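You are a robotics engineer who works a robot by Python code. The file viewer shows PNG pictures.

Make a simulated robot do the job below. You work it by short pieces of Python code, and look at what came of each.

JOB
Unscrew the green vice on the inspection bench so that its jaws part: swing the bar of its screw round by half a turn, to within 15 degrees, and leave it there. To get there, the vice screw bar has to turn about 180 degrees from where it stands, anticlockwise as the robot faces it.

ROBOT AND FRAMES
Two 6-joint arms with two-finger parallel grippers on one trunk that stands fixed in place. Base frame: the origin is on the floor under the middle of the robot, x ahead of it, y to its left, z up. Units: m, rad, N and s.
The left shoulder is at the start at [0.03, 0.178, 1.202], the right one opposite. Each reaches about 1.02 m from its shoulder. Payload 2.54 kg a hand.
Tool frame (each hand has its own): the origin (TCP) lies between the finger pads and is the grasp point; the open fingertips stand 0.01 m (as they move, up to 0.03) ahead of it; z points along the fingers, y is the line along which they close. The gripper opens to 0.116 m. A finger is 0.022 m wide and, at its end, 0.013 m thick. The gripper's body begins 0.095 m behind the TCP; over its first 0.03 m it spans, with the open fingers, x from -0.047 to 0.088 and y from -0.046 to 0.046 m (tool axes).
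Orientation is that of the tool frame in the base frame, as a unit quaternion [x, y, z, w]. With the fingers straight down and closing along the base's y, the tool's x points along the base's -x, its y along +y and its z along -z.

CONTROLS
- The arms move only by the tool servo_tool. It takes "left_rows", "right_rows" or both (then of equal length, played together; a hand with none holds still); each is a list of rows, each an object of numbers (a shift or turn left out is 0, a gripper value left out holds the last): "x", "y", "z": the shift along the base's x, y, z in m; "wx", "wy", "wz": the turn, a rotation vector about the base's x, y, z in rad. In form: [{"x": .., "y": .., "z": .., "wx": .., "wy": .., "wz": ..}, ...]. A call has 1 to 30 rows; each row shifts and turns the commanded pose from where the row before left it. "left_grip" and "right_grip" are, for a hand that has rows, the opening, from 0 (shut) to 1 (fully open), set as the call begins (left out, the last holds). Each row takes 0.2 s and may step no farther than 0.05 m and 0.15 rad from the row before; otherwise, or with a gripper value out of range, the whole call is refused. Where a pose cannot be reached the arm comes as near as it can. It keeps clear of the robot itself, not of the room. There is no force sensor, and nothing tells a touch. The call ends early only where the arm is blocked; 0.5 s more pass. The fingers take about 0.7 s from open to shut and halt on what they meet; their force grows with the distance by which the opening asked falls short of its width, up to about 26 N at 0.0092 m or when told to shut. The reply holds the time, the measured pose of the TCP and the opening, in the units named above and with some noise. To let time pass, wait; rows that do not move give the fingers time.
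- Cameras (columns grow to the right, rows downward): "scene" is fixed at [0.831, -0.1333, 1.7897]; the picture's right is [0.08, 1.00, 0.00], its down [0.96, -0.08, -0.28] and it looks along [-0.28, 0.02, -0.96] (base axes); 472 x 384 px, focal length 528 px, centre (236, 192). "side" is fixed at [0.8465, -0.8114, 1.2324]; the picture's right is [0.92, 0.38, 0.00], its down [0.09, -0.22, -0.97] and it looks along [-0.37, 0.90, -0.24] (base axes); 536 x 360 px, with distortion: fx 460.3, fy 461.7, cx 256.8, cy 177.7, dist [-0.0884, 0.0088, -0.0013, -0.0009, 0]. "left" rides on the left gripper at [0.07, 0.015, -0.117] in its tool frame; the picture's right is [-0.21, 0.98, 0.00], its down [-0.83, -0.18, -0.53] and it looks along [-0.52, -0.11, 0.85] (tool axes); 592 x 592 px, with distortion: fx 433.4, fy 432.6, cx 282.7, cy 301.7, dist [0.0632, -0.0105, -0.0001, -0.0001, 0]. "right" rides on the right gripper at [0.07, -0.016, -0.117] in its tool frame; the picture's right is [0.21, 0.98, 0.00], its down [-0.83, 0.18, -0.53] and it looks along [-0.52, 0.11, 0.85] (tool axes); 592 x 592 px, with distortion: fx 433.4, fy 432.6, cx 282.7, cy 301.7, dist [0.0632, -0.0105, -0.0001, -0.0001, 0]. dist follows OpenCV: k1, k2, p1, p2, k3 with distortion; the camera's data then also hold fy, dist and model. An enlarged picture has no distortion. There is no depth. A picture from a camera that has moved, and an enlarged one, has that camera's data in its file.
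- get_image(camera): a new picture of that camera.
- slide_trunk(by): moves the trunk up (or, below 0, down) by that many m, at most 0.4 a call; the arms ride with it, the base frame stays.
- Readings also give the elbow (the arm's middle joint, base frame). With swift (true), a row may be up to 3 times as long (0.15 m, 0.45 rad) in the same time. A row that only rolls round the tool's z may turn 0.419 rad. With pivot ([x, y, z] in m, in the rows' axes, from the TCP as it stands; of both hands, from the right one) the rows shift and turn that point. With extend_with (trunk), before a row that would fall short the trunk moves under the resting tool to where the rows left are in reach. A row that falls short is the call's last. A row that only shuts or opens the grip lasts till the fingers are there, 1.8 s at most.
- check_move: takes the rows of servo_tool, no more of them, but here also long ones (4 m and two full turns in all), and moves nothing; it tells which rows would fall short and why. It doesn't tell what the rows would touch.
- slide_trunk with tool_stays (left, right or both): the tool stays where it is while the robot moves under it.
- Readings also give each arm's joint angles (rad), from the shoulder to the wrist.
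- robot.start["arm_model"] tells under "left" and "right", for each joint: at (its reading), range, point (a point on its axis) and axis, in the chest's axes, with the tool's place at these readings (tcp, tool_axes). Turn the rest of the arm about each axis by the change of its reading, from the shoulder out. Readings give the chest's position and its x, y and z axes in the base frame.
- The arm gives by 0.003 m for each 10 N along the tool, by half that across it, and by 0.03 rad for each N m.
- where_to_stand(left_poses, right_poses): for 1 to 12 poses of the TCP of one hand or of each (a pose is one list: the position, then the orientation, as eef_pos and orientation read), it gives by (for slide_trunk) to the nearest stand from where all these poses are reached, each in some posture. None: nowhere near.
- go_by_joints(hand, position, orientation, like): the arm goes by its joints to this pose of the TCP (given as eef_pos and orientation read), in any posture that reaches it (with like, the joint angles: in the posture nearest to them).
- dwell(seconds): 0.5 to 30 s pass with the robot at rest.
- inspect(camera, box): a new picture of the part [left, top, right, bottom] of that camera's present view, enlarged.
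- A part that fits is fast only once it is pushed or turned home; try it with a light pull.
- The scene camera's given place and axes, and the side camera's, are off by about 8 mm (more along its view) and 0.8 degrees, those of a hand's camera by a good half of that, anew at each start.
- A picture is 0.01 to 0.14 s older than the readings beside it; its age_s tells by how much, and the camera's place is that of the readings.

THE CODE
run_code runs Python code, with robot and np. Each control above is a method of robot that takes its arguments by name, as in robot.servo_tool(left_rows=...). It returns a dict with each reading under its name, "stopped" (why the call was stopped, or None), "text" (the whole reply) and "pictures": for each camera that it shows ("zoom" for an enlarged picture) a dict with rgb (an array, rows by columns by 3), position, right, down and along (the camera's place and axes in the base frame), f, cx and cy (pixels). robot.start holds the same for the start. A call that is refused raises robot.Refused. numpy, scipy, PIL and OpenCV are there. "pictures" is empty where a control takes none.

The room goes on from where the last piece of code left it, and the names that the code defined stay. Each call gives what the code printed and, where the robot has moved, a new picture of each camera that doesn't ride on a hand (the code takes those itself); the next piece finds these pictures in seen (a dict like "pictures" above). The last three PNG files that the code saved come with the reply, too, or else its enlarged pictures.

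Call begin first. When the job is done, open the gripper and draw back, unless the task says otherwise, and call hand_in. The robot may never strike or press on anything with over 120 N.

Request:
begin()

```text
The code runs in /workdir/runs/start0.
t: 0.0
left_eef_pos: [0.5455, 0.1512, 1.1133]
left_orientation: [-0.001, 1.0, 0.0, -0.001]
left_opening: 0.116
left_joint angles: [-0.051, 0.384, 0.0, 2.11, 0.0, 1.569, 0.051]
left_elbow: [0.1629, 0.1705, 1.5312]
right_eef_pos: [0.4727, -0.3829, 1.0752]
right_orientation: [0.0, 1.0, 0.0, 0.0]
right_opening: 0.1161
right_joint angles: [0.435, 0.38, 0.0, 2.258, 0.0, 1.569, -0.433]
right_elbow: [0.1488, -0.233, 1.5293]
trunk travel left (down, up): [-0.25, 0.29]
chest position: [0.0029, -0.0005, 1.2009]
chest axes: [[1.0, -0.0002, -0.0028], [0.0002, 1.0, 0.0006], [0.0028, -0.0006, 1.0]]
at 0 s; pictures: scene, side
```

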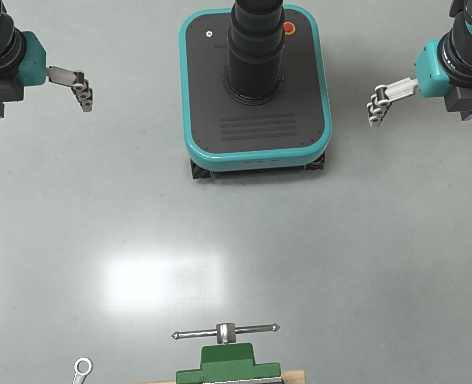

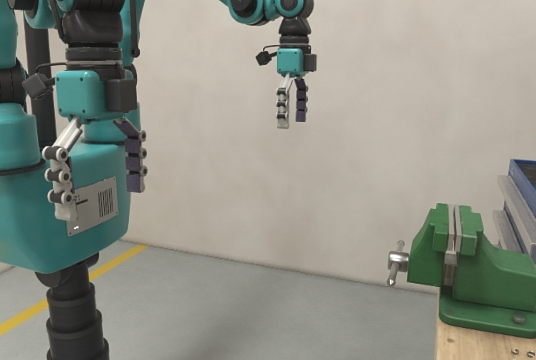

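```python
import json
print(robot.start.keys())
print(json.dumps(robot.start['arm_model']))
from PIL import Image
def save(p,name): Image.fromarray(p['rgb']).save(name)
r=robot.inspect(camera='scene',box=[150,284,310,384]); zs=r['pictures']['zoom']; save(zs,'zs.png'); print({k:v for k,v in zs.items() if k!='rgb'}, zs['rgb'].shape)
r=robot.inspect(camera='side',box=[360,180,536,340]); zd=r['pictures']['zoom']; save(zd,'zd.png'); print({k:v for k,v in zd.items() if k!='rgb'}, zd['rgb'].shape)
r=robot.get_image(camera='left'); save(r['pictures']['left'],'l.png'); print({k:v for k,v in r['pictures']['left'].items() if k!='rgb'})
```

```text
dict_keys(['stopped', 'text', 't', 'left_eef_pos', 'left_orientation', 'left_opening', 'left_joint angles', 'left_elbow', 'right_eef_pos', 'right_orientation', 'right_opening', 'right_joint angles', 'right_elbow', 'trunk travel left (down, up)', 'chest position', 'chest axes', 'pictures', 'arm_model'])
{"left": {"at": [-0.05079, 0.38432, 0.0, 2.11045, -0.00017, 1.56888, 0.05061], "range": [[-2.25147, 2.25147], [-0.90757, 1.46608], [0.0, 0.0], [0.48869, 2.9147], [-2.86234, 2.86234], [-2.00713, 2.00713], [-3.00197, 3.00197]], "point": [[0.0271, 0.1788, -0.1625], [0.0267, 0.1789, 0.0013], [0.0661, 0.1769, 0.0997], [0.1581, 0.1723, 0.3295], [0.4383, 0.158, 0.1625], [0.5381, 0.1529, 0.1628], [0.5384, 0.1529, 0.0978]], "axis": [[-0.0028, 0.0006, 1.0], [0.0, 0.0, 0.0], [0.0, 0.0, 0.0], [0.0, 0.0, 0.0], [-0.9987, 0.0508, -0.0028], [0.0508, 0.9987, -0.0003], [-0.0046, 0.0006, 1.0]], "slides": [false, false, false, false, false, false, false], "tcp": [0.5393, 0.1528, -0.0822], "tool_axes": [[-1.0, 0.0002, -0.0046], [0.0002, 1.0, -0.0006], [0.0046, -0.0006, -1.0]]}, "right": {"at": [0.43406, 0.38101, 0.0, 2.25881, 0.0007, 1.56905, -0.43371], "range":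 [[-2.25147, 2.25147], [-0.90757, 1.46608], [0.0, 0.0], [0.48869, 2.9147], [-2.86234, 2.86234], [-2.00713, 2.00713], [-3.00197, 3.00197]], "point": [[0.0271, -0.1775, -0.1622], [0.0267, -0.1774, 0.0015], [0.0622, -0.1939, 0.1001], [0.1451, -0.2325, 0.3301], [0.3744, -0.3386, 0.1235], [0.4651, -0.3807, 0.1238], [0.4654, -0.3807, 0.0588]], "axis": [[0.0028, -0.0006, -1.0], [0.0, 0.0, 0.0], [0.0, 0.0, 0.0], [0.0, 0.0, 0.0], [0.9073, -0.4205, 0.0028], [0.4205, 0.9073, 0.0013], [0.0045, -0.0007, -1.0]], "slides": [false, false, false, false, false, false, false], "tcp": [0.4662, -0.3808, -0.1212], "tool_axes": [[-1.0, 0.0003, -0.0045], [0.0003, 1.0, -0.0007], [0.0045, -0.0007, -1.0]]}}
{'position': array([ 0.831 , -0.1333,  1.7897]), 'right': array([0.0784, 0.9969, 0.    ]), 'down': array([ 0.9568, -0.0752, -0.2809]), 'along': array([-0.28  ,  0.022 , -0.9597]), 'f': 1556.2, 'cx': 253.7, 'cy': -182.4, 'age_s': 0.052} (384, 472, 3)
{'position': array([ 0.8465, -0.8114,  1.2324]), 'right': array([0.9246, 0.3809, 0.    ]), 'down': array([ 0.09  , -0.2185, -0.9717]), 'along': array([-0.3701,  0.8984, -0.2363]), 'f': 979.3, 'cx': -95.0, 'cy': -5.0, 'age_s': 0.05} (357, 536, 3)
{'position': array([0.4743, 0.1667, 1.2338]), 'right': array([ 2.150e-01,  9.766e-01, -9.000e-04]), 'down': array([ 0.8261, -0.1814,  0.5335]), 'along': array([ 0.5209, -0.1155, -0.8458]), 'f': 433.4, 'cx': 282.7, 'cy': 301.7, 'fy': 432.6, 'dist': array([ 0.0632, -0.0105, -0.0001, -0.0001,  0.    ]), 'model': 'radial', 'age_s': 0.028}
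at 0 s; pictures: zs.png, zd.png, l.png
```

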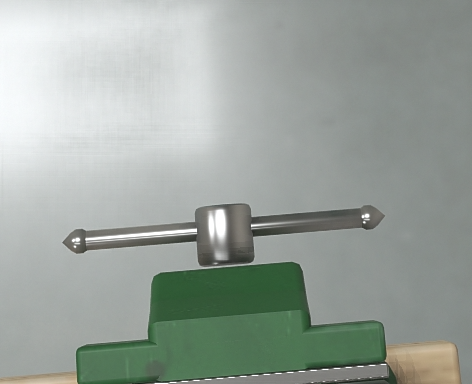

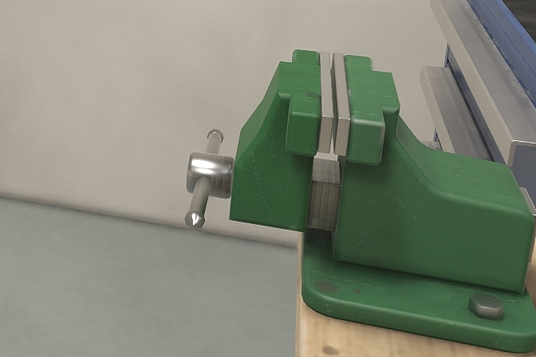

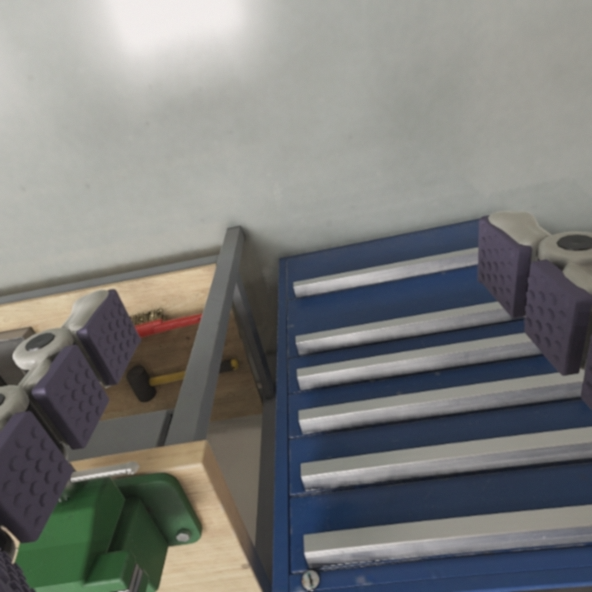

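```python
import cv2
from scipy.spatial.transform import Rotation as Rot
np.set_printoptions(precision=4,suppress=True)
def ray(p,u,v):
    fy=p.get('fy',p['f'])
    if p.get('dist') is not None:
        K=np.array([[p['f'],0,p['cx']],[0,fy,p['cy']],[0,0,1.]])
        x,y=cv2.undistortPoints(np.array([[[u,v]]],float),K,np.array(p['dist'],float))[0,0]
    else: x=(u-p['cx'])/p['f']; y=(v-p['cy'])/fy
    d=np.array(p['right'])*x+np.array(p['down'])*y+np.array(p['along'])
    return np.array(p['position']),d/np.linalg.norm(d)
def tri(*rays):
    A=np.zeros((3,3));b=np.zeros(3)
    for o,d in rays:
        M=np.eye(3)-np.outer(d,d);A+=M;b+=M@o
    X=np.linalg.solve(A,b)
    return X,[round(float(np.linalg.norm(np.cross(X-o,d))),4) for o,d in rays]
def proj(p,X):
    X=np.atleast_2d(X)-np.array(p['position'])
    c=np.stack([X@p['right'],X@p['down'],X@p['along']],1)
    K=np.array([[p['f'],0,p['cx']],[0,p.get('fy',p['f']),p['cy']],[0,0,1.]])
    D=np.array(p['dist'],float) if p.get('dist') is not None else np.zeros(5)
    return cv2.projectPoints(c,np.zeros(3),np.zeros(3),K,D)[0][:,0]
print(tri(ray(zs,76,241),ray(zd,196,219)))
print(tri(ray(zs,371,216),ray(zd,215,137)))
print(tri(ray(zs,225,230),ray(zd,208,175)))
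r=robot.get_image(camera='right'); save(r['pictures']['right'],'r.png'); print(r['text'])
```

```text
(array([ 0.8044, -0.2243,  0.9524]), [0.0035, 0.0035])
(array([ 0.8027, -0.0701,  0.9492]), [0.0045, 0.0045])
(array([ 0.8045, -0.1468,  0.9499]), [0.0039, 0.0039])
taken
at 0 s; pictures: r.png
```

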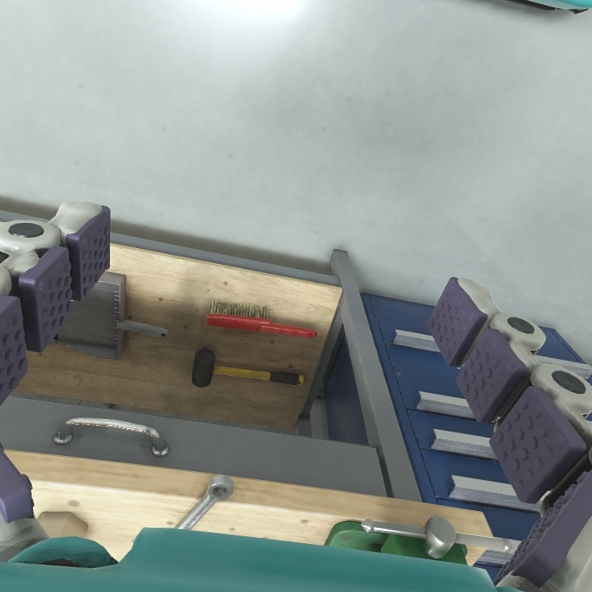

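```python
state={'last':robot.start}
def upd(r): state['last']=r; return r
def pose(h,r=None):
    r=r or state['last']
    return np.array(r[h+'_eef_pos']),Rot.from_quat(r[h+'_orientation'])
def rows_to(h,p,R,step=0.03,ang=0.12,frm=None):
    p0,R0=frm or pose(h)
    d=np.array(p)-p0; w=(R*R0.inv()).as_rotvec()
    n=int(max(1,np.ceil(np.linalg.norm(d)/step),np.ceil(np.linalg.norm(w)/ang)))
    return [dict(x=d[0]/n,y=d[1]/n,z=d[2]/n,wx=w[0]/n,wy=w[1]/n,wz=w[2]/n) for _ in range(n)]
Rs=Rot.from_quat([.5,.5,.5,.5]); print(Rs.as_matrix())
Rn=Rot.from_rotvec([-np.pi/2,0,0])*Rs
rows=rows_to('right',[0.68,-0.205,0.95],Rs); print(len(rows))
print(robot.check_move(right_rows=rows)['text'])
H=np.array([0.785,-0.147,0.95])
ps=[]
for a in np.radians([0,30,60,90,120,150,180]):
    Q=Rot.from_rotvec([-a,0,0]); ps.append(list(H+Q.apply([0,-0.058,0]))+list((Q*Rs).as_quat()))
print(robot.where_to_stand(right_poses=ps)['text'])
```

```text
[[0. 0. 1.]
 [1. 0. 0.]
 [0. 1. 0.]]
18
right hand would fall short: row 11, 12, 13, 14, 15, 16, 17, 18 (row 11: joint 3 at its end (1 is at the shoulder); short by 0.009 m and 0.07 rad; the last pose is in reach with the trunk moved by -0.2 m; with extend_with the robot looks for a place from which the rows are in reach)
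by: -0.1
at 0 s; pictures: scene, side
```

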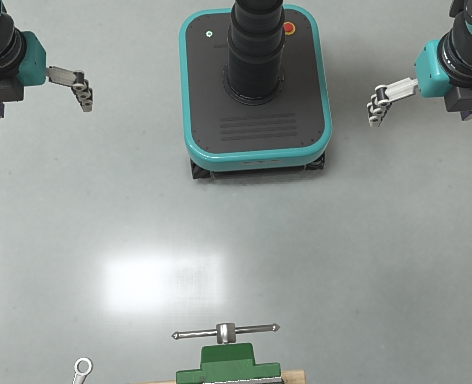

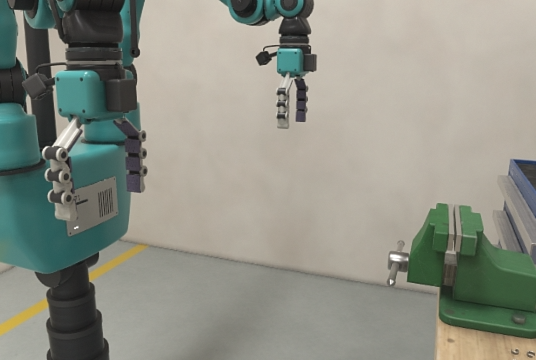

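```python
r=upd(robot.slide_trunk(by=-0.2)); print(r['text'])
rows=rows_to('right',[0.68,-0.205,0.95],Rs); print(len(rows))
print(robot.check_move(right_rows=rows)['text'])
print(robot.where_to_stand(right_poses=ps)['text'])
```

```text
t: 3.2
left_eef_pos: [0.5463, 0.1501, 0.915]
left_orientation: [-0.001, 1.0, 0.001, -0.001]
left_opening: 0.116
left_joint angles: [-0.052, 0.387, 0.0, 2.11, 0.0, 1.569, 0.051]
left_elbow: [0.1616, 0.1716, 1.3297]
right_eef_pos: [0.4715, -0.3822, 0.8761]
right_orientation: [0.0, 1.0, 0.001, 0.0]
right_opening: 0.1161
right_joint angles: [0.433, 0.382, 0.0, 2.258, 0.0, 1.571, -0.433]
right_elbow: [0.1503, -0.2327, 1.3316]
trunk travel left (down, up): [-0.05, 0.49]
chest position: [0.0025, 0.0008, 1.0011]
chest axes: [[1.0, 0.0, -0.0029], [0.0, 1.0, 0.0006], [0.0029, -0.0006, 1.0]]
18
every row is in reach
by: 0.0
at 3 s; pictures: scene, side
```

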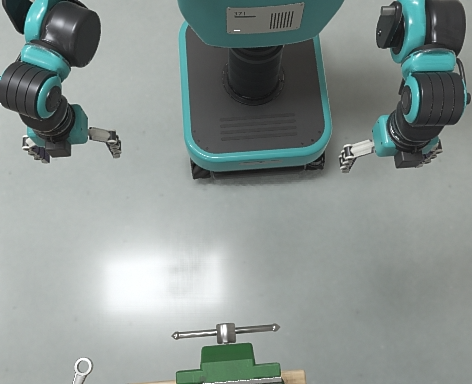

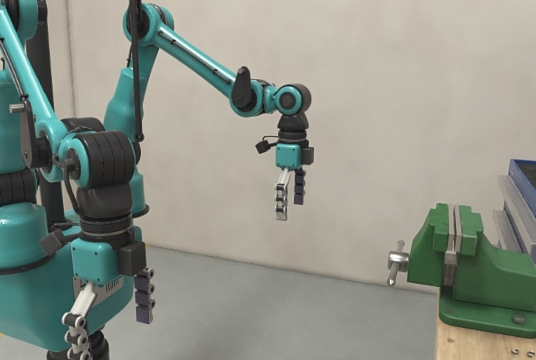

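```python
r=upd(robot.go_by_joints(hand='right',position=[0.68,-0.205,0.95],orientation=list(Rs.as_quat()),like=[0.06,0.5,0,2.6,0,-0.6,-1.57])); print(r['text'])
views=[]
def snap(name,cam='right'):
    r=upd(robot.get_image(camera=cam)) if False else robot.get_image(camera=cam)
    p=r['pictures'][cam]; save(p,name+'.png'); p['eef']=pose(cam); views.append(p); return p
p=snap('r1'); print({k:v for k,v in p.items() if k!='rgb'})
```

```text
t: 5.9
left_eef_pos: [0.5462, 0.1505, 0.9146]
left_orientation: [-0.001, 1.0, 0.001, -0.001]
left_opening: 0.116
left_joint angles: [-0.052, 0.386, 0.0, 2.11, 0.0, 1.569, 0.051]
left_elbow: [0.1616, 0.1716, 1.3297]
right_eef_pos: [0.6824, -0.206, 0.9485]
right_orientation: [0.502, 0.5, 0.5, 0.498]
right_opening: 0.1161
right_joint angles: [0.066, 0.712, 0.0, 2.913, 1.562, 0.066, 0.012]
right_elbow: [0.2618, -0.1953, 1.2696]
trunk travel left (down, up): [-0.05, 0.49]
chest position: [0.0026, 0.0012, 1.001]
chest axes: [[1.0, 0.0, -0.003], [0.0, 1.0, 0.0002], [0.003, -0.0002, 1.0]]
{'position': array([ 0.5646, -0.1357,  0.934 ]), 'right': array([0.0036, 0.2123, 0.9772]), 'down': array([-0.533 , -0.8264,  0.1815]), 'along': array([ 0.8461, -0.5216,  0.1102]), 'f': 433.4, 'cx': 282.7, 'cy': 301.7, 'fy': 432.6, 'dist': array([ 0.0632, -0.0105, -0.0001, -0.0001,  0.    ]), 'model': 'radial', 'age_s': 0.024, 'eef': (array([ 0.6824, -0.206 ,  0.9485]), Rotation.from_matrix(array([[ 0.   ,  0.004,  1.   ],
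                            [ 1.   , -0.004,  0.   ],
                            [ 0.004,  1.   , -0.004]])))}
at 6 s; pictures: scene, side, r1.png
```

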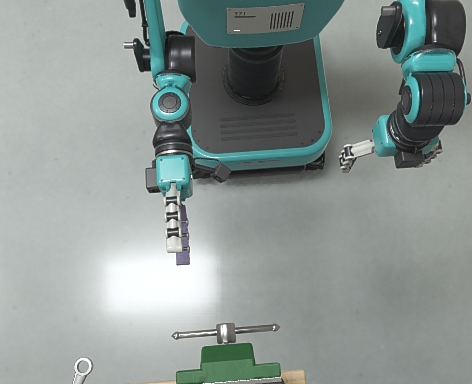

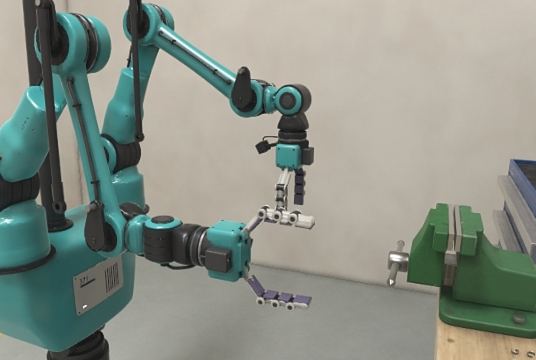

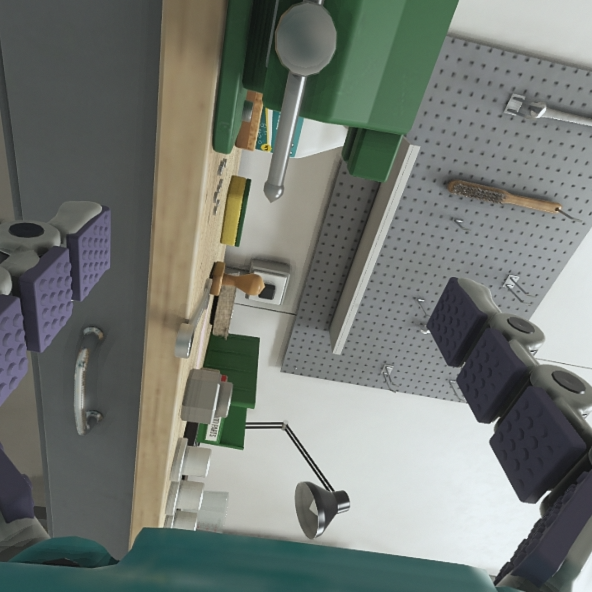

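```python
H=np.array([0.804,-0.147,0.950])
TILT=np.radians(20)
def P(a,back,r=0.058,H_=None):
    Q=Rot.from_rotvec([-np.radians(a),0,0])
    return (H if H_ is None else H_)+Q.apply([-back,-r,0]), Q*Rot.from_rotvec([0,0,TILT])*Rs
def path(poses,frm=None,h='right',step=0.03,ang=0.12):
    rows=[];cur=frm or pose(h)
    for q in poses:
        rows+=rows_to(h,*q,frm=cur,step=step,ang=ang);cur=q
    return rows
def short(r,h='right'): print(r['t'],r['stopped'],np.array(r[h+'_eef_pos']),np.array(r[h+'_orientation']),r[h+'_opening'],np.array(r[h+'_joint angles']))
rows=path([P(0,0.085)]); print(robot.check_move(right_rows=rows)['text'])
r=upd(robot.servo_tool(right_rows=rows,right_grip=0.08)); short(r)
r=upd(robot.dwell(seconds=1.0)); short(r)
p=snap('r2')
rows=path([P(a,0.085) for a in range(6,181,6)]); print(len(rows),robot.check_move(right_rows=rows)['text'])
r=robot.inspect(camera='side',box=[260,170,460,320]); z=r['pictures']['zoom']; save(z,'zd2.png')
r=robot.inspect(camera='scene',box=[120,220,320,384]); z2=r['pictures']['zoom']; save(z2,'zs2.png')
```

```text
every row is in reach
7.8 None [ 0.7164 -0.2057  0.952 ] [0.406 0.579 0.579 0.405] 0.0085 [ 0.239  0.764  0.     2.758  1.574  0.588 -0.003]
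8.8 None [ 0.7165 -0.2057  0.952 ] [0.406 0.579 0.579 0.405] 0.0085 [ 0.239  0.764  0.     2.758  1.574  0.588 -0.003]
30 every row is in reach
at 9 s; pictures: scene, side, r2.png, zd2.png, zs2.png
```

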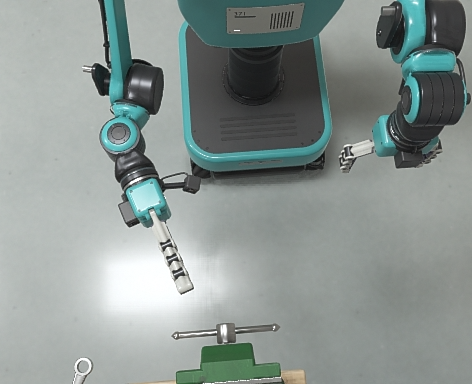

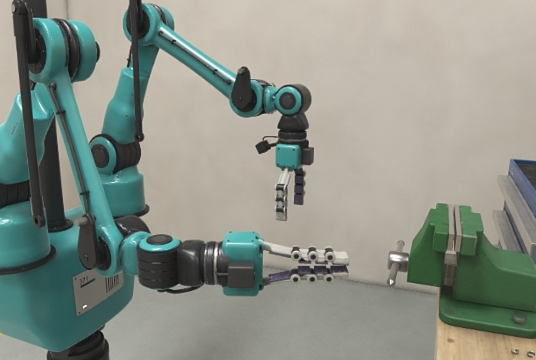

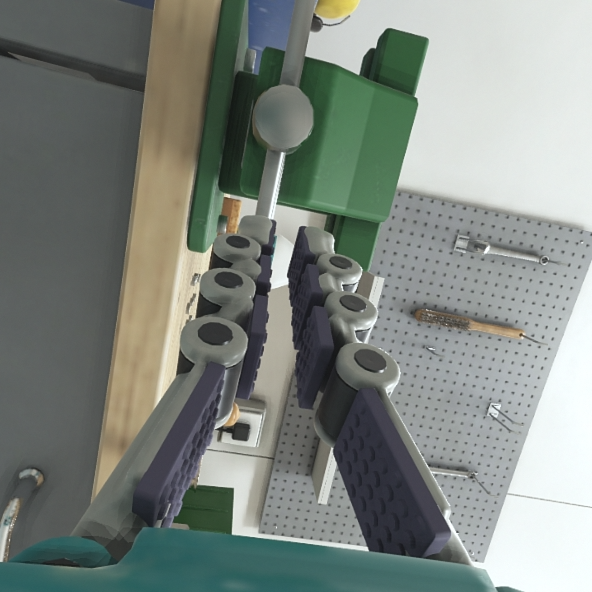

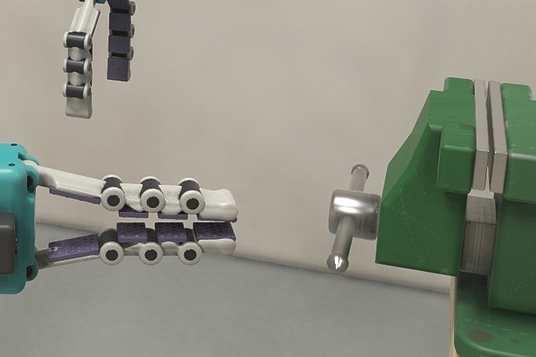

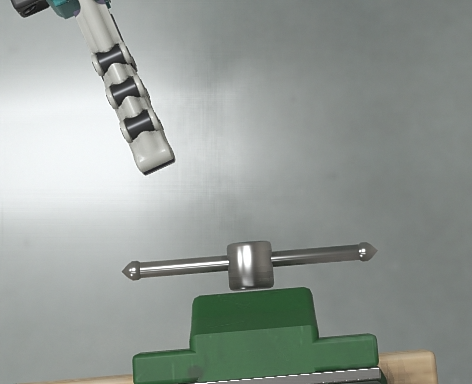

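```python
r=upd(robot.servo_tool(right_rows=path([P(0,0.085)]),right_grip=0.7)); r=upd(robot.dwell(seconds=0.5)); short(r)
V={}
V[0]=snap('v0')
cur=P(0,0.085)
for a0 in (0,45,90,135):
    qs=[P(a,0.085) for a in np.linspace(a0,a0+45,9)[1:]]
    r=upd(robot.servo_tool(right_rows=path(qs,frm=cur))); cur=qs[-1]
    r=upd(robot.dwell(seconds=0.5)); short(r); print('   err',pose('right')[0]-cur[0],(pose('right')[1]*cur[1].inv()).as_rotvec())
    V[a0+45]=snap('v%d'%(a0+45))
im=np.concatenate([np.concatenate([V[a]['rgb'] for a in (0,45,90)],1),np.concatenate([V[135]['rgb'],V[180]['rgb'],0*V[0]['rgb']],1)],0)
Image.fromarray(im).save('all.png')
```

```text
10.2 None [ 0.72   -0.2045  0.9512] [0.404 0.58  0.578 0.407] 0.0812 [ 0.236  0.773  0.     2.756  1.578  0.583 -0.014]
12.8 None [ 0.721  -0.1866  0.9918] [0.216 0.757 0.314 0.53 ] 0.0812 [ 0.15   0.49   0.     2.496  1.018  0.468 -0.255]
   err [0.002  0.0014 0.0008] [-0.0031 -0.0023  0.0059]
15.4 None [ 0.7199 -0.1455  1.0085] [-0.004  0.821  0.     0.571] 0.0812 [-0.07   0.38   0.     2.374 -0.173  0.356  0.18 ]
   err [0.0009 0.0015 0.0005] [-0.0046  0.0063  0.0066]
17.9 None [ 0.7215 -0.1038  0.9908] [-0.223  0.756 -0.314  0.53 ] 0.0812 [-0.283  0.515  0.     2.475 -1.115  0.578  0.36 ]
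   err [ 0.0025  0.0022 -0.0002] [-0.005   0.001   0.0051]
20.6 None [ 0.7193 -0.0877  0.9515] [ 0.409 -0.577  0.58  -0.403] 0.0812 [-0.363  0.792  0.     2.714 -1.573  0.71  -0.005]
   err [0.0003 0.0013 0.0015] [-0.0083  0.0045  0.0022]
at 21 s; pictures: scene, side, v135.png, v180.png, all.png
```

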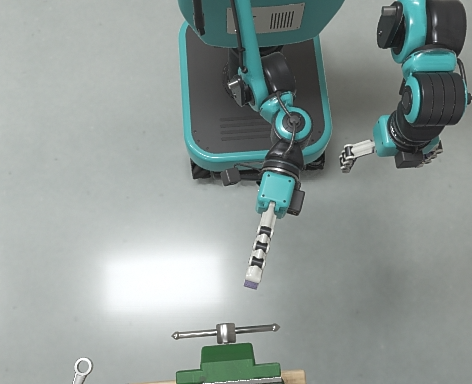

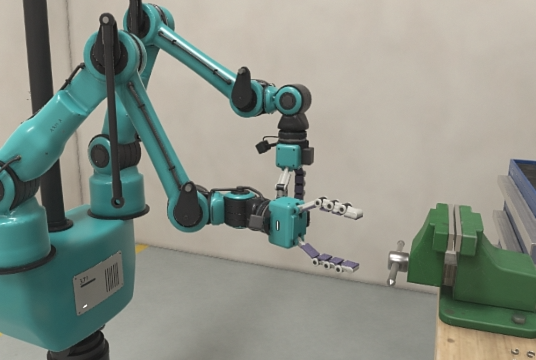

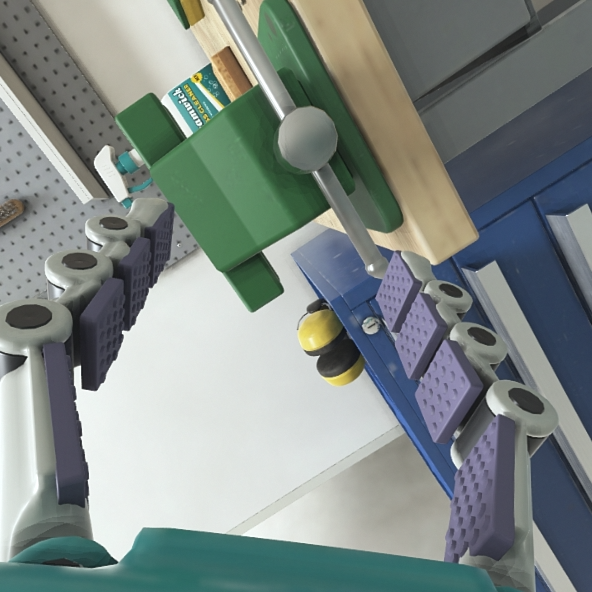

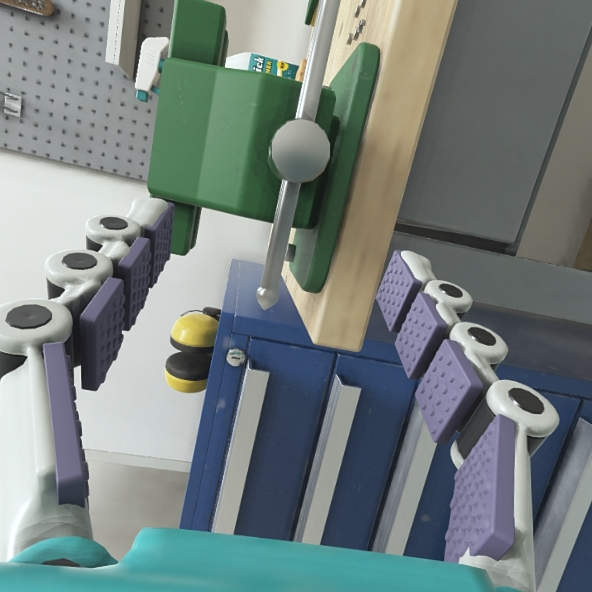

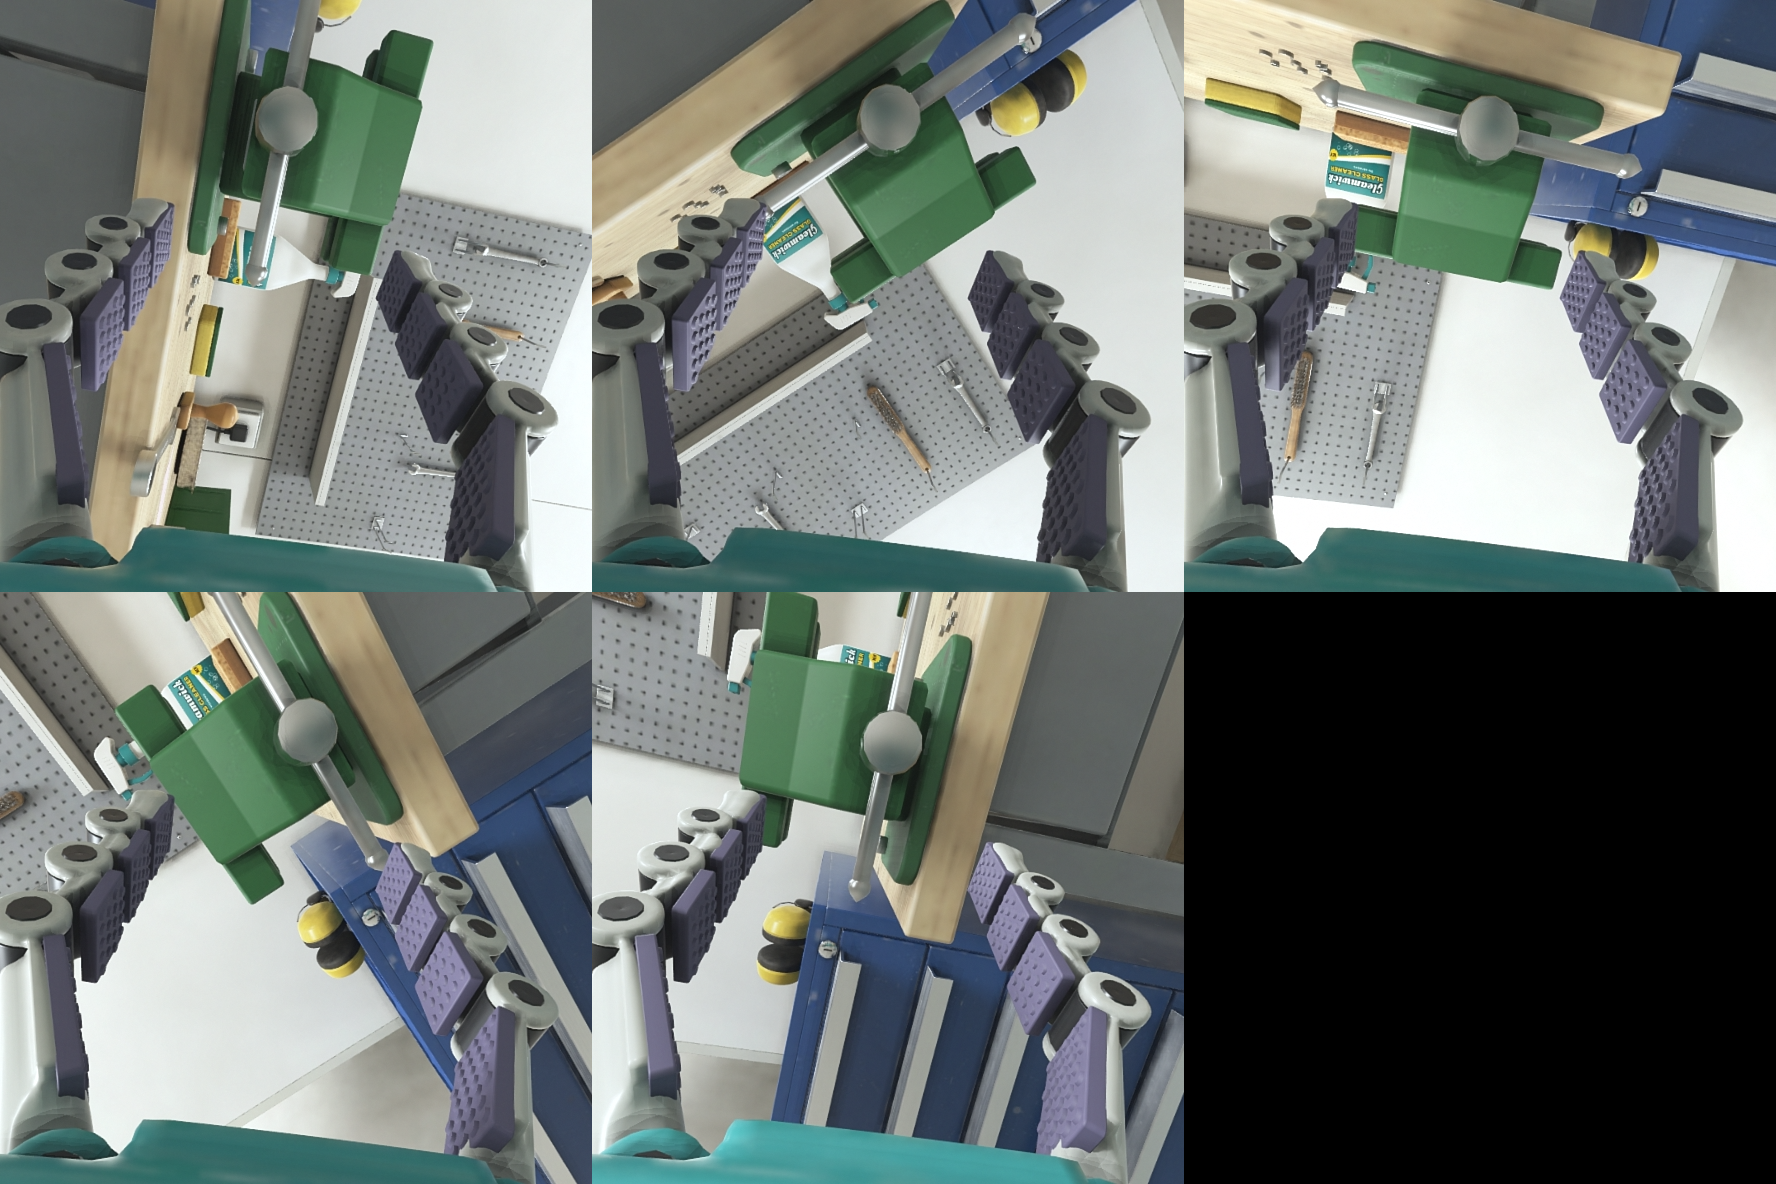

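```python
W={}
def goto(qs,grip=None,**k):
    rows=path(qs,**k)
    for i in range(0,len(rows),30):
        kw={} if grip is None else dict(right_grip=grip)
        r=upd(robot.servo_tool(right_rows=rows[i:i+30],**kw))
        if r['stopped']: print('STOP',r['stopped']);break
    r=upd(robot.dwell(seconds=0.5)); short(r); return r
def Pt(a,back,r,tilt):
    Q=Rot.from_rotvec([-np.radians(a),0,0])
    return H+Q.apply([-back,-r,0]), Q*Rot.from_rotvec([0,0,np.radians(tilt)])*Rs
goto([Pt(170,0.075,0.075,45)],grip=1.0); W[0]=snap('w0')
goto([Pt(a,0.075,0.075,45) for a in range(160,89,-10)]); W[1]=snap('w1')
goto([Pt(a,0.075,0.075,45) for a in range(80,9,-10)]); W[2]=snap('w2')
im=np.concatenate([W[a]['rgb'] for a in (0,1,2)],1)
Image.fromarray(im).save('all.png')
```

```text
22.1 None [ 0.7241 -0.0821  0.9547] [-0.338  0.64  -0.591  0.356] 0.1161 [-0.433  0.812  0.     2.581 -1.517  0.976  0.028]
23.0 None [ 0.724  -0.0822  0.9548] [-0.338  0.64  -0.591  0.356] 0.1161 [-0.433  0.812  0.     2.581 -1.517  0.974  0.028]
29.7 None [ 0.7274 -0.2201  0.9625] [0.249 0.707 0.593 0.295] 0.1161 [ 0.386  0.801  0.     2.452  1.436  1.161 -0.073]
at 30 s; pictures: scene, side, w1.png, w2.png, all.png
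```

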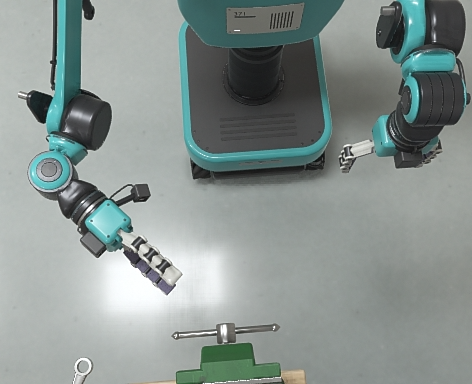

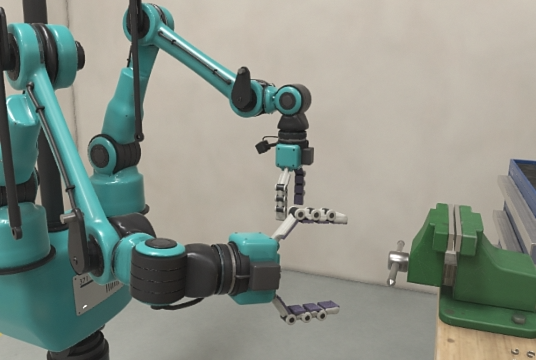

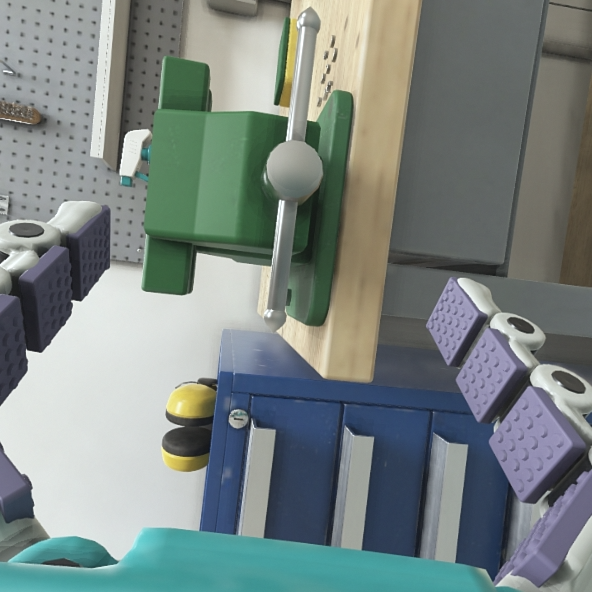

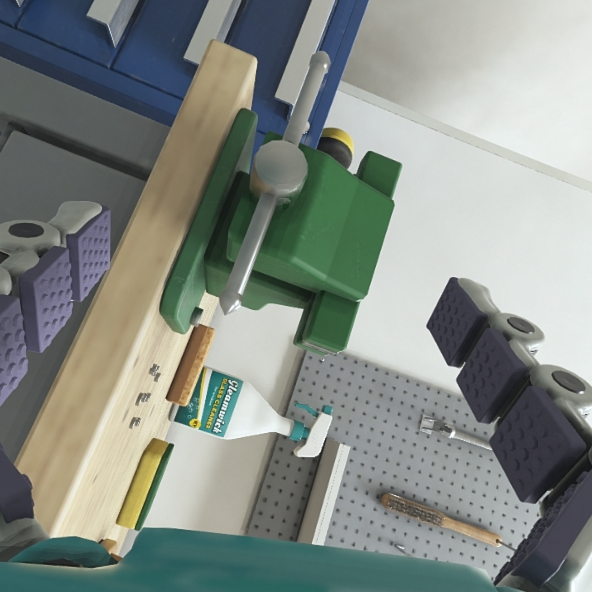

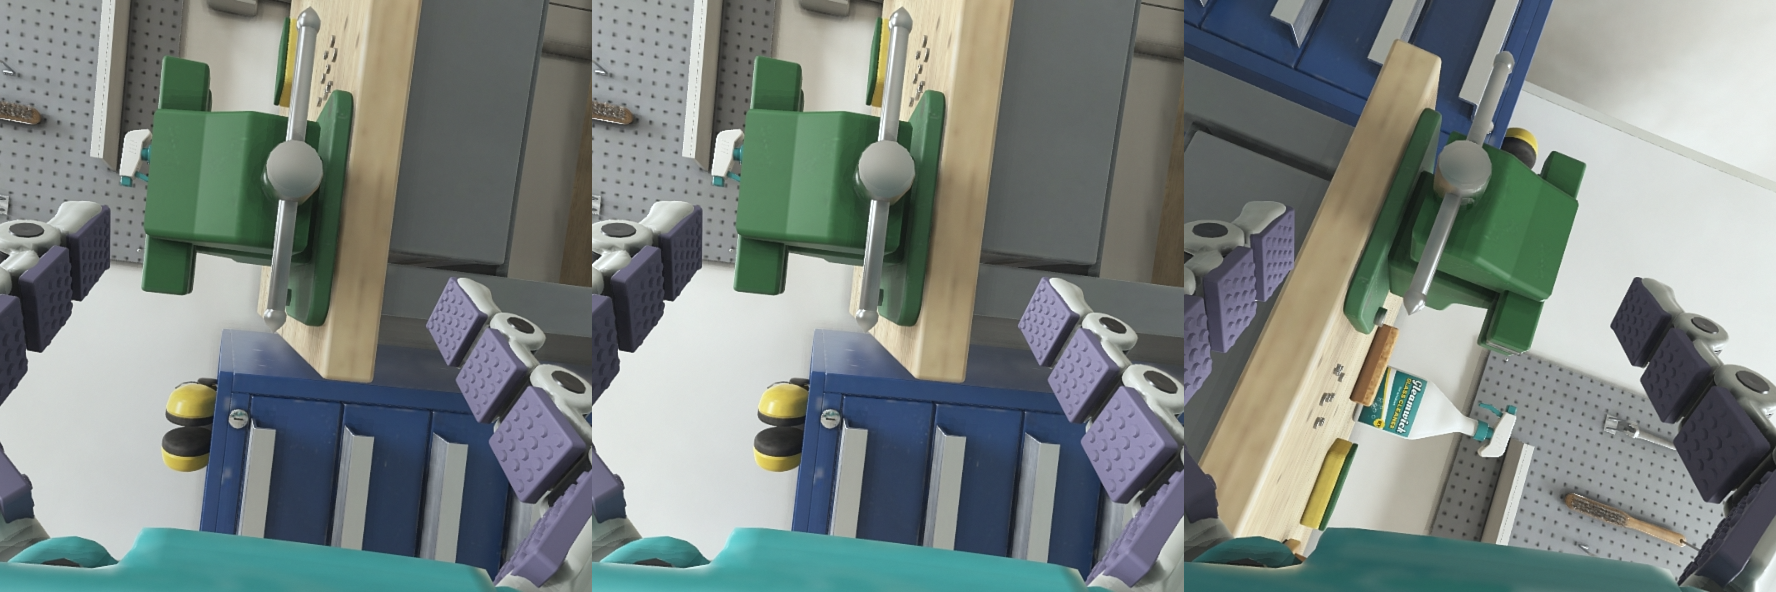

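```python
pl,Rl=pose('left')
r=upd(robot.servo_tool(left_rows=rows_to('left',[0.50,0.33,0.95],Rl))); short(r,'left')
from scipy.optimize import least_squares
r1=views[0]
obs=[(V[0],'h',288,119),(V[0],'R',258,274),(V[45],'h',299,116),(V[45],'L',430,27),(V[90],'h',306,126),(V[90],'R',145,94),(V[90],'L',444,166),
(V[135],'h',308,139),(V[135],'L',377,268),(V[180],'h',301,151),(V[180],'L',267,297),(r1,'h',306,38),(r1,'R',274,190),
(W[0],'h',295,169),(W[0],'L',274,319),(W[0],'R',309,21),(W[2],'h',281,166),(W[2],'R',231,301),(W[2],'L',320,62)]
tiles=[]
for p,k,u,v in obs:
    im=cv2.copyMakeBorder(p['rgb'],40,40,40,40,cv2.BORDER_CONSTANT)
    c=cv2.resize(im[v:v+81,u:u+81],None,fx=3,fy=3,interpolation=cv2.INTER_CUBIC).copy()
    cv2.drawMarker(c,(121,121),(255,0,0),cv2.MARKER_CROSS,10,1)
    if k=='h': cv2.circle(c,(121,121),87,(255,0,0),1)
    tiles.append(c)
tiles.append(0*tiles[0])
Image.fromarray(np.concatenate([np.concatenate(tiles[i:i+5],1) for i in range(0,20,5)],0)).save('tiles.png')
def camfix(p,e):
    Rc=np.stack([p['right'],p['down'],p['along']],1)
    R2=Rc@Rot.from_rotvec(e[3:6]).as_matrix()
    q=dict(p); q['position']=np.array(p['position'])+Rc@e[:3]; q['right'],q['down'],q['along']=R2.T
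    return q
def res(x):
    pts=dict(h=x[0:3],R=x[3:6],L=x[6:9]);e=x[9:]
    o=[(proj(camfix(p,e),pts[k])[0]-[u,v])/1.5 for p,k,u,v in obs]
    return np.concatenate(o+[e[:3]/0.003,e[3:]/0.006])
s=least_squares(res,np.r_[0.79,-0.147,0.95,0.804,-0.224,0.95,0.804,-0.07,0.95,np.zeros(6)])
print(s.x.reshape(-1,3)); print(np.sqrt(np.diag(np.linalg.inv(s.jac.T@s.jac))).reshape(-1,3)); print((s.fun[:-6]*1.5).reshape(-1,2).round(1).T)
```

```text
32.5 None [0.4992 0.3303 0.951 ] [-0.001  1.     0.001 -0.001] 0.116 [ 0.314  0.276  0.     2.028  0.     1.569 -0.314]
[[ 0.799  -0.1408  0.9458]
 [ 0.8075 -0.2166  0.9466]
 [ 0.8089 -0.0655  0.9464]
 [-0.0001  0.003  -0.0019]
 [-0.0038  0.003  -0.002 ]]
[[0.0018 0.0003 0.0003]
 [0.0019 0.0012 0.0005]
 [0.0023 0.0016 0.0005]
 [0.0012 0.0015 0.0025]
 [0.005  0.005  0.0053]]
[[-0.1 -0.8 -4.  -1.9 -0.8 -1.4  1.4 -0.3  1.4  0.8  0.3  0.6  0.8  0.6
   1.2 -0.1  0.6  0.7  2. ]
 [-2.1 -0.6  2.1  1.5  3.2 -0.4  1.6 -2.5 -1.4 -0.9 -0.1 -1.8  0.3  2.1
   1.2  0.8 -2.  -0.3 -0.2]]
at 33 s; pictures: scene, side, tiles.png
```

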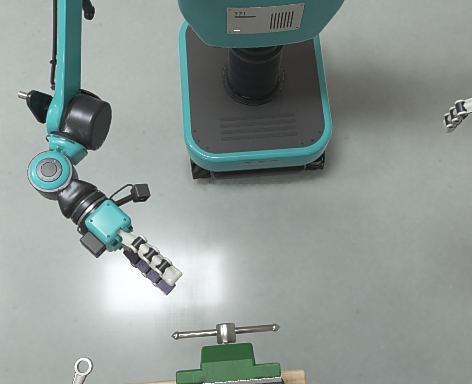

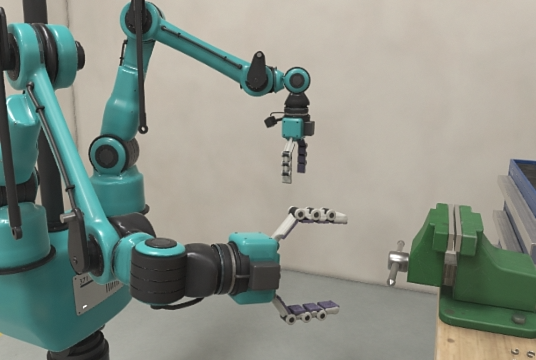

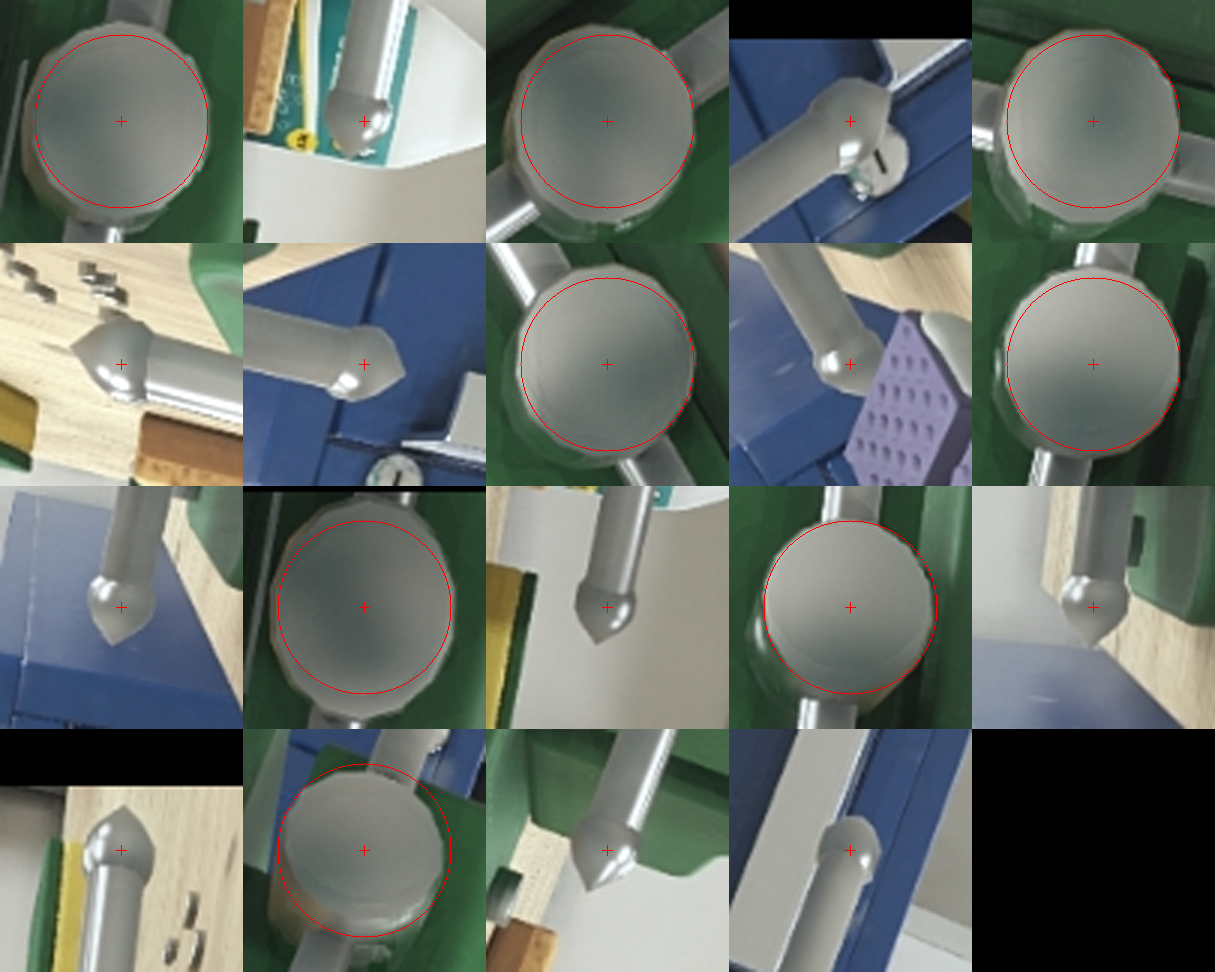

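```python
efit=s.x[9:].copy()
H=np.array([0.809,-0.141,0.9462])
def G(a,back=0.0,r=0.056,dep=0.012,lead=0.002):
    Q=Rot.from_rotvec([-np.radians(a),0,0]); R=Q*Rot.from_rotvec([0,0,TILT])*Rs
    return H+Q.apply([0,-r,0])-R.apply([0,0,dep+back])-np.array([lead*a/180,0,0]), R
goto([G(0,0.06)],grip=0.35)
goto([G(0,0.03)])
print(pose('right')[0]-G(0,0.03)[0])
p=snap('g0')
r=robot.inspect(camera='side',box=[320,200,470,310]); z=r['pictures']['zoom']; save(z,'zd2.png')
r=robot.inspect(camera='scene',box=[150,270,300,384]); z2=r['pictures']['zoom']; save(z2,'zs2.png')
```

```text
34.6 None [ 0.7424 -0.2214  0.9478] [0.406 0.579 0.58  0.405] 0.0407 [ 0.26   0.815  0.     2.704  1.58   0.613 -0.005]
35.9 None [ 0.769  -0.2119  0.9455] [0.406 0.579 0.58  0.405] 0.0407 [ 0.23   0.85   0.     2.649  1.581  0.581 -0.007]
[-0.0005 -0.0005 -0.0007]
at 36 s; pictures: scene, side, g0.png, zd2.png, zs2.png
```

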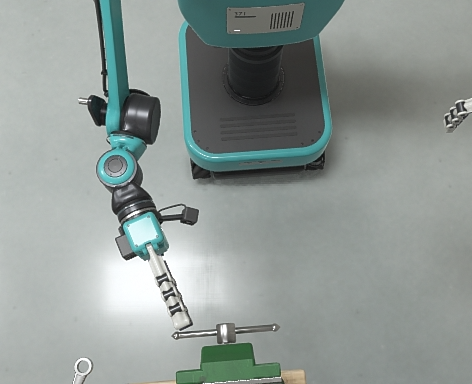

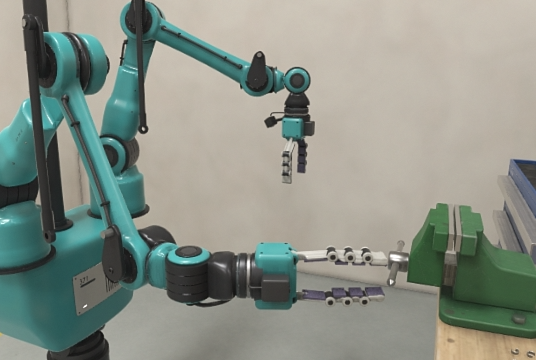

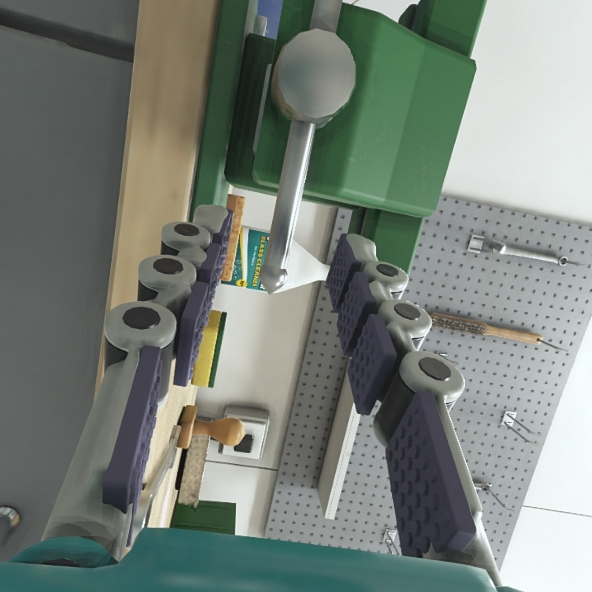

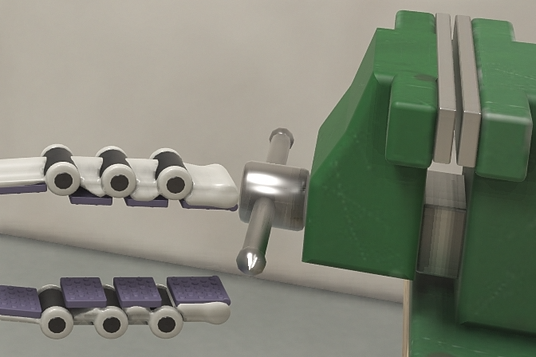

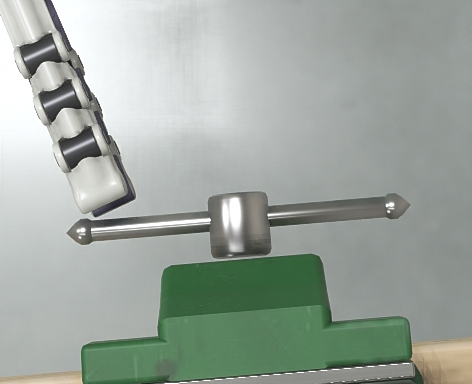

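```python
DEP=0.015
goto([G(0,0.0,dep=DEP)],step=0.01)
print(pose('right')[0]-G(0,0.0,dep=DEP)[0])
r=upd(robot.servo_tool(right_rows=[{}]*3,right_grip=0.15)); short(r)
r=upd(robot.servo_tool(right_rows=[{}]*5,right_grip=0.0)); short(r)
p=snap('g1')
r=robot.inspect(camera='side',box=[320,200,470,310]); z=r['pictures']['zoom']; save(z,'zd2.png')
r=robot.inspect(camera='scene',box=[150,270,300,384]); z2=r['pictures']['zoom']; save(z2,'zs2.png')
jaw0=robot.inspect(camera='side',box=[410,195,500,270])['pictures']['zoom']
```

```text
37.5 None [ 0.794  -0.2022  0.9457] [0.406 0.579 0.58  0.405] 0.0407 [ 0.201  0.88   0.     2.595  1.581  0.553 -0.007]
[-0.0009 -0.0001 -0.0005]
38.4 None [ 0.7935 -0.2033  0.947 ] [0.406 0.579 0.58  0.405] 0.0166 [ 0.202  0.878  0.     2.594  1.58   0.555 -0.005]
39.8 None [ 0.7936 -0.2027  0.9474] [0.406 0.58  0.579 0.404] 0.0096 [ 0.202  0.878  0.     2.594  1.574  0.553 -0.003]
at 40 s; pictures: scene, side, g1.png, zd2.png, zs2.png
```

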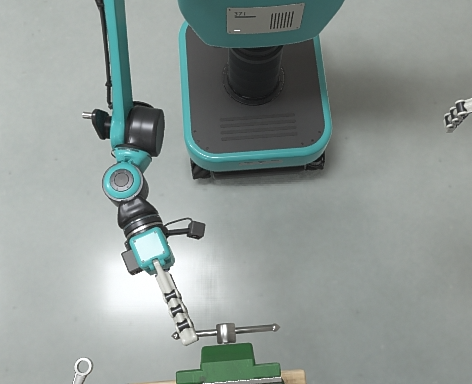

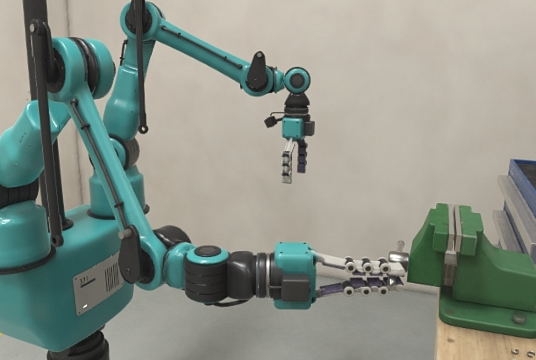

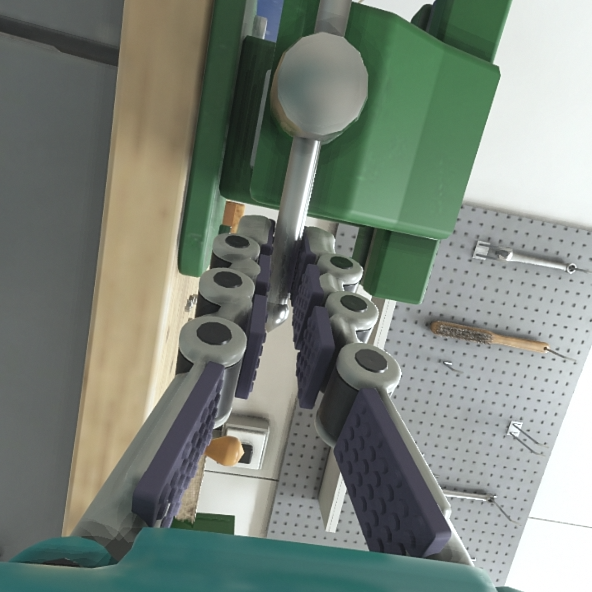

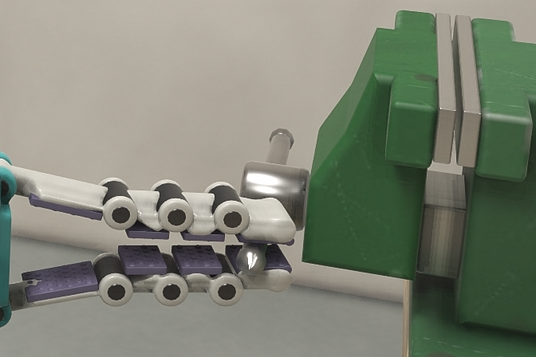

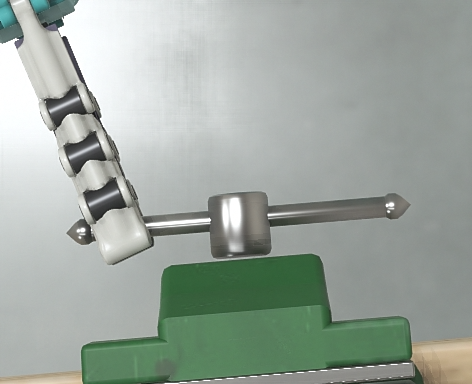

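```python
def swing(a0,a1,d=3):
    n=int(round(abs(a1-a0)/d)); qs=[G(a,dep=DEP) for a in np.linspace(a0,a1,n+1)[1:]]
    rows=path(qs,frm=G(a0,dep=DEP))
    r=upd(robot.servo_tool(right_rows=rows)); 
    if r['stopped'] or 'short' in r['text']: print(r['text'])
    r=upd(robot.dwell(seconds=0.5)); short(r)
    q=G(a1,dep=DEP); print('err',pose('right')[0]-q[0],(pose('right')[1]*q[1].inv()).as_rotvec())
def look():
    p=snap('g')
    r=robot.inspect(camera='side',box=[320,180,490,310]); save(r['pictures']['zoom'],'zd2.png')
    r=robot.inspect(camera='scene',box=[150,270,300,384]); save(r['pictures']['zoom'],'zs2.png')
    return p
swing(0,24,2); p=look()
```

```text
43.1 None [ 0.7937 -0.1959  0.9702] [0.312 0.685 0.449 0.481] 0.0096 [ 0.18   0.738  0.     2.478  1.302  0.517 -0.157]
err [-0.0009  0.0009 -0.0009] [ 0.0054 -0.004   0.0021]
at 43 s; pictures: scene, side, g.png, zd2.png, zs2.png
```

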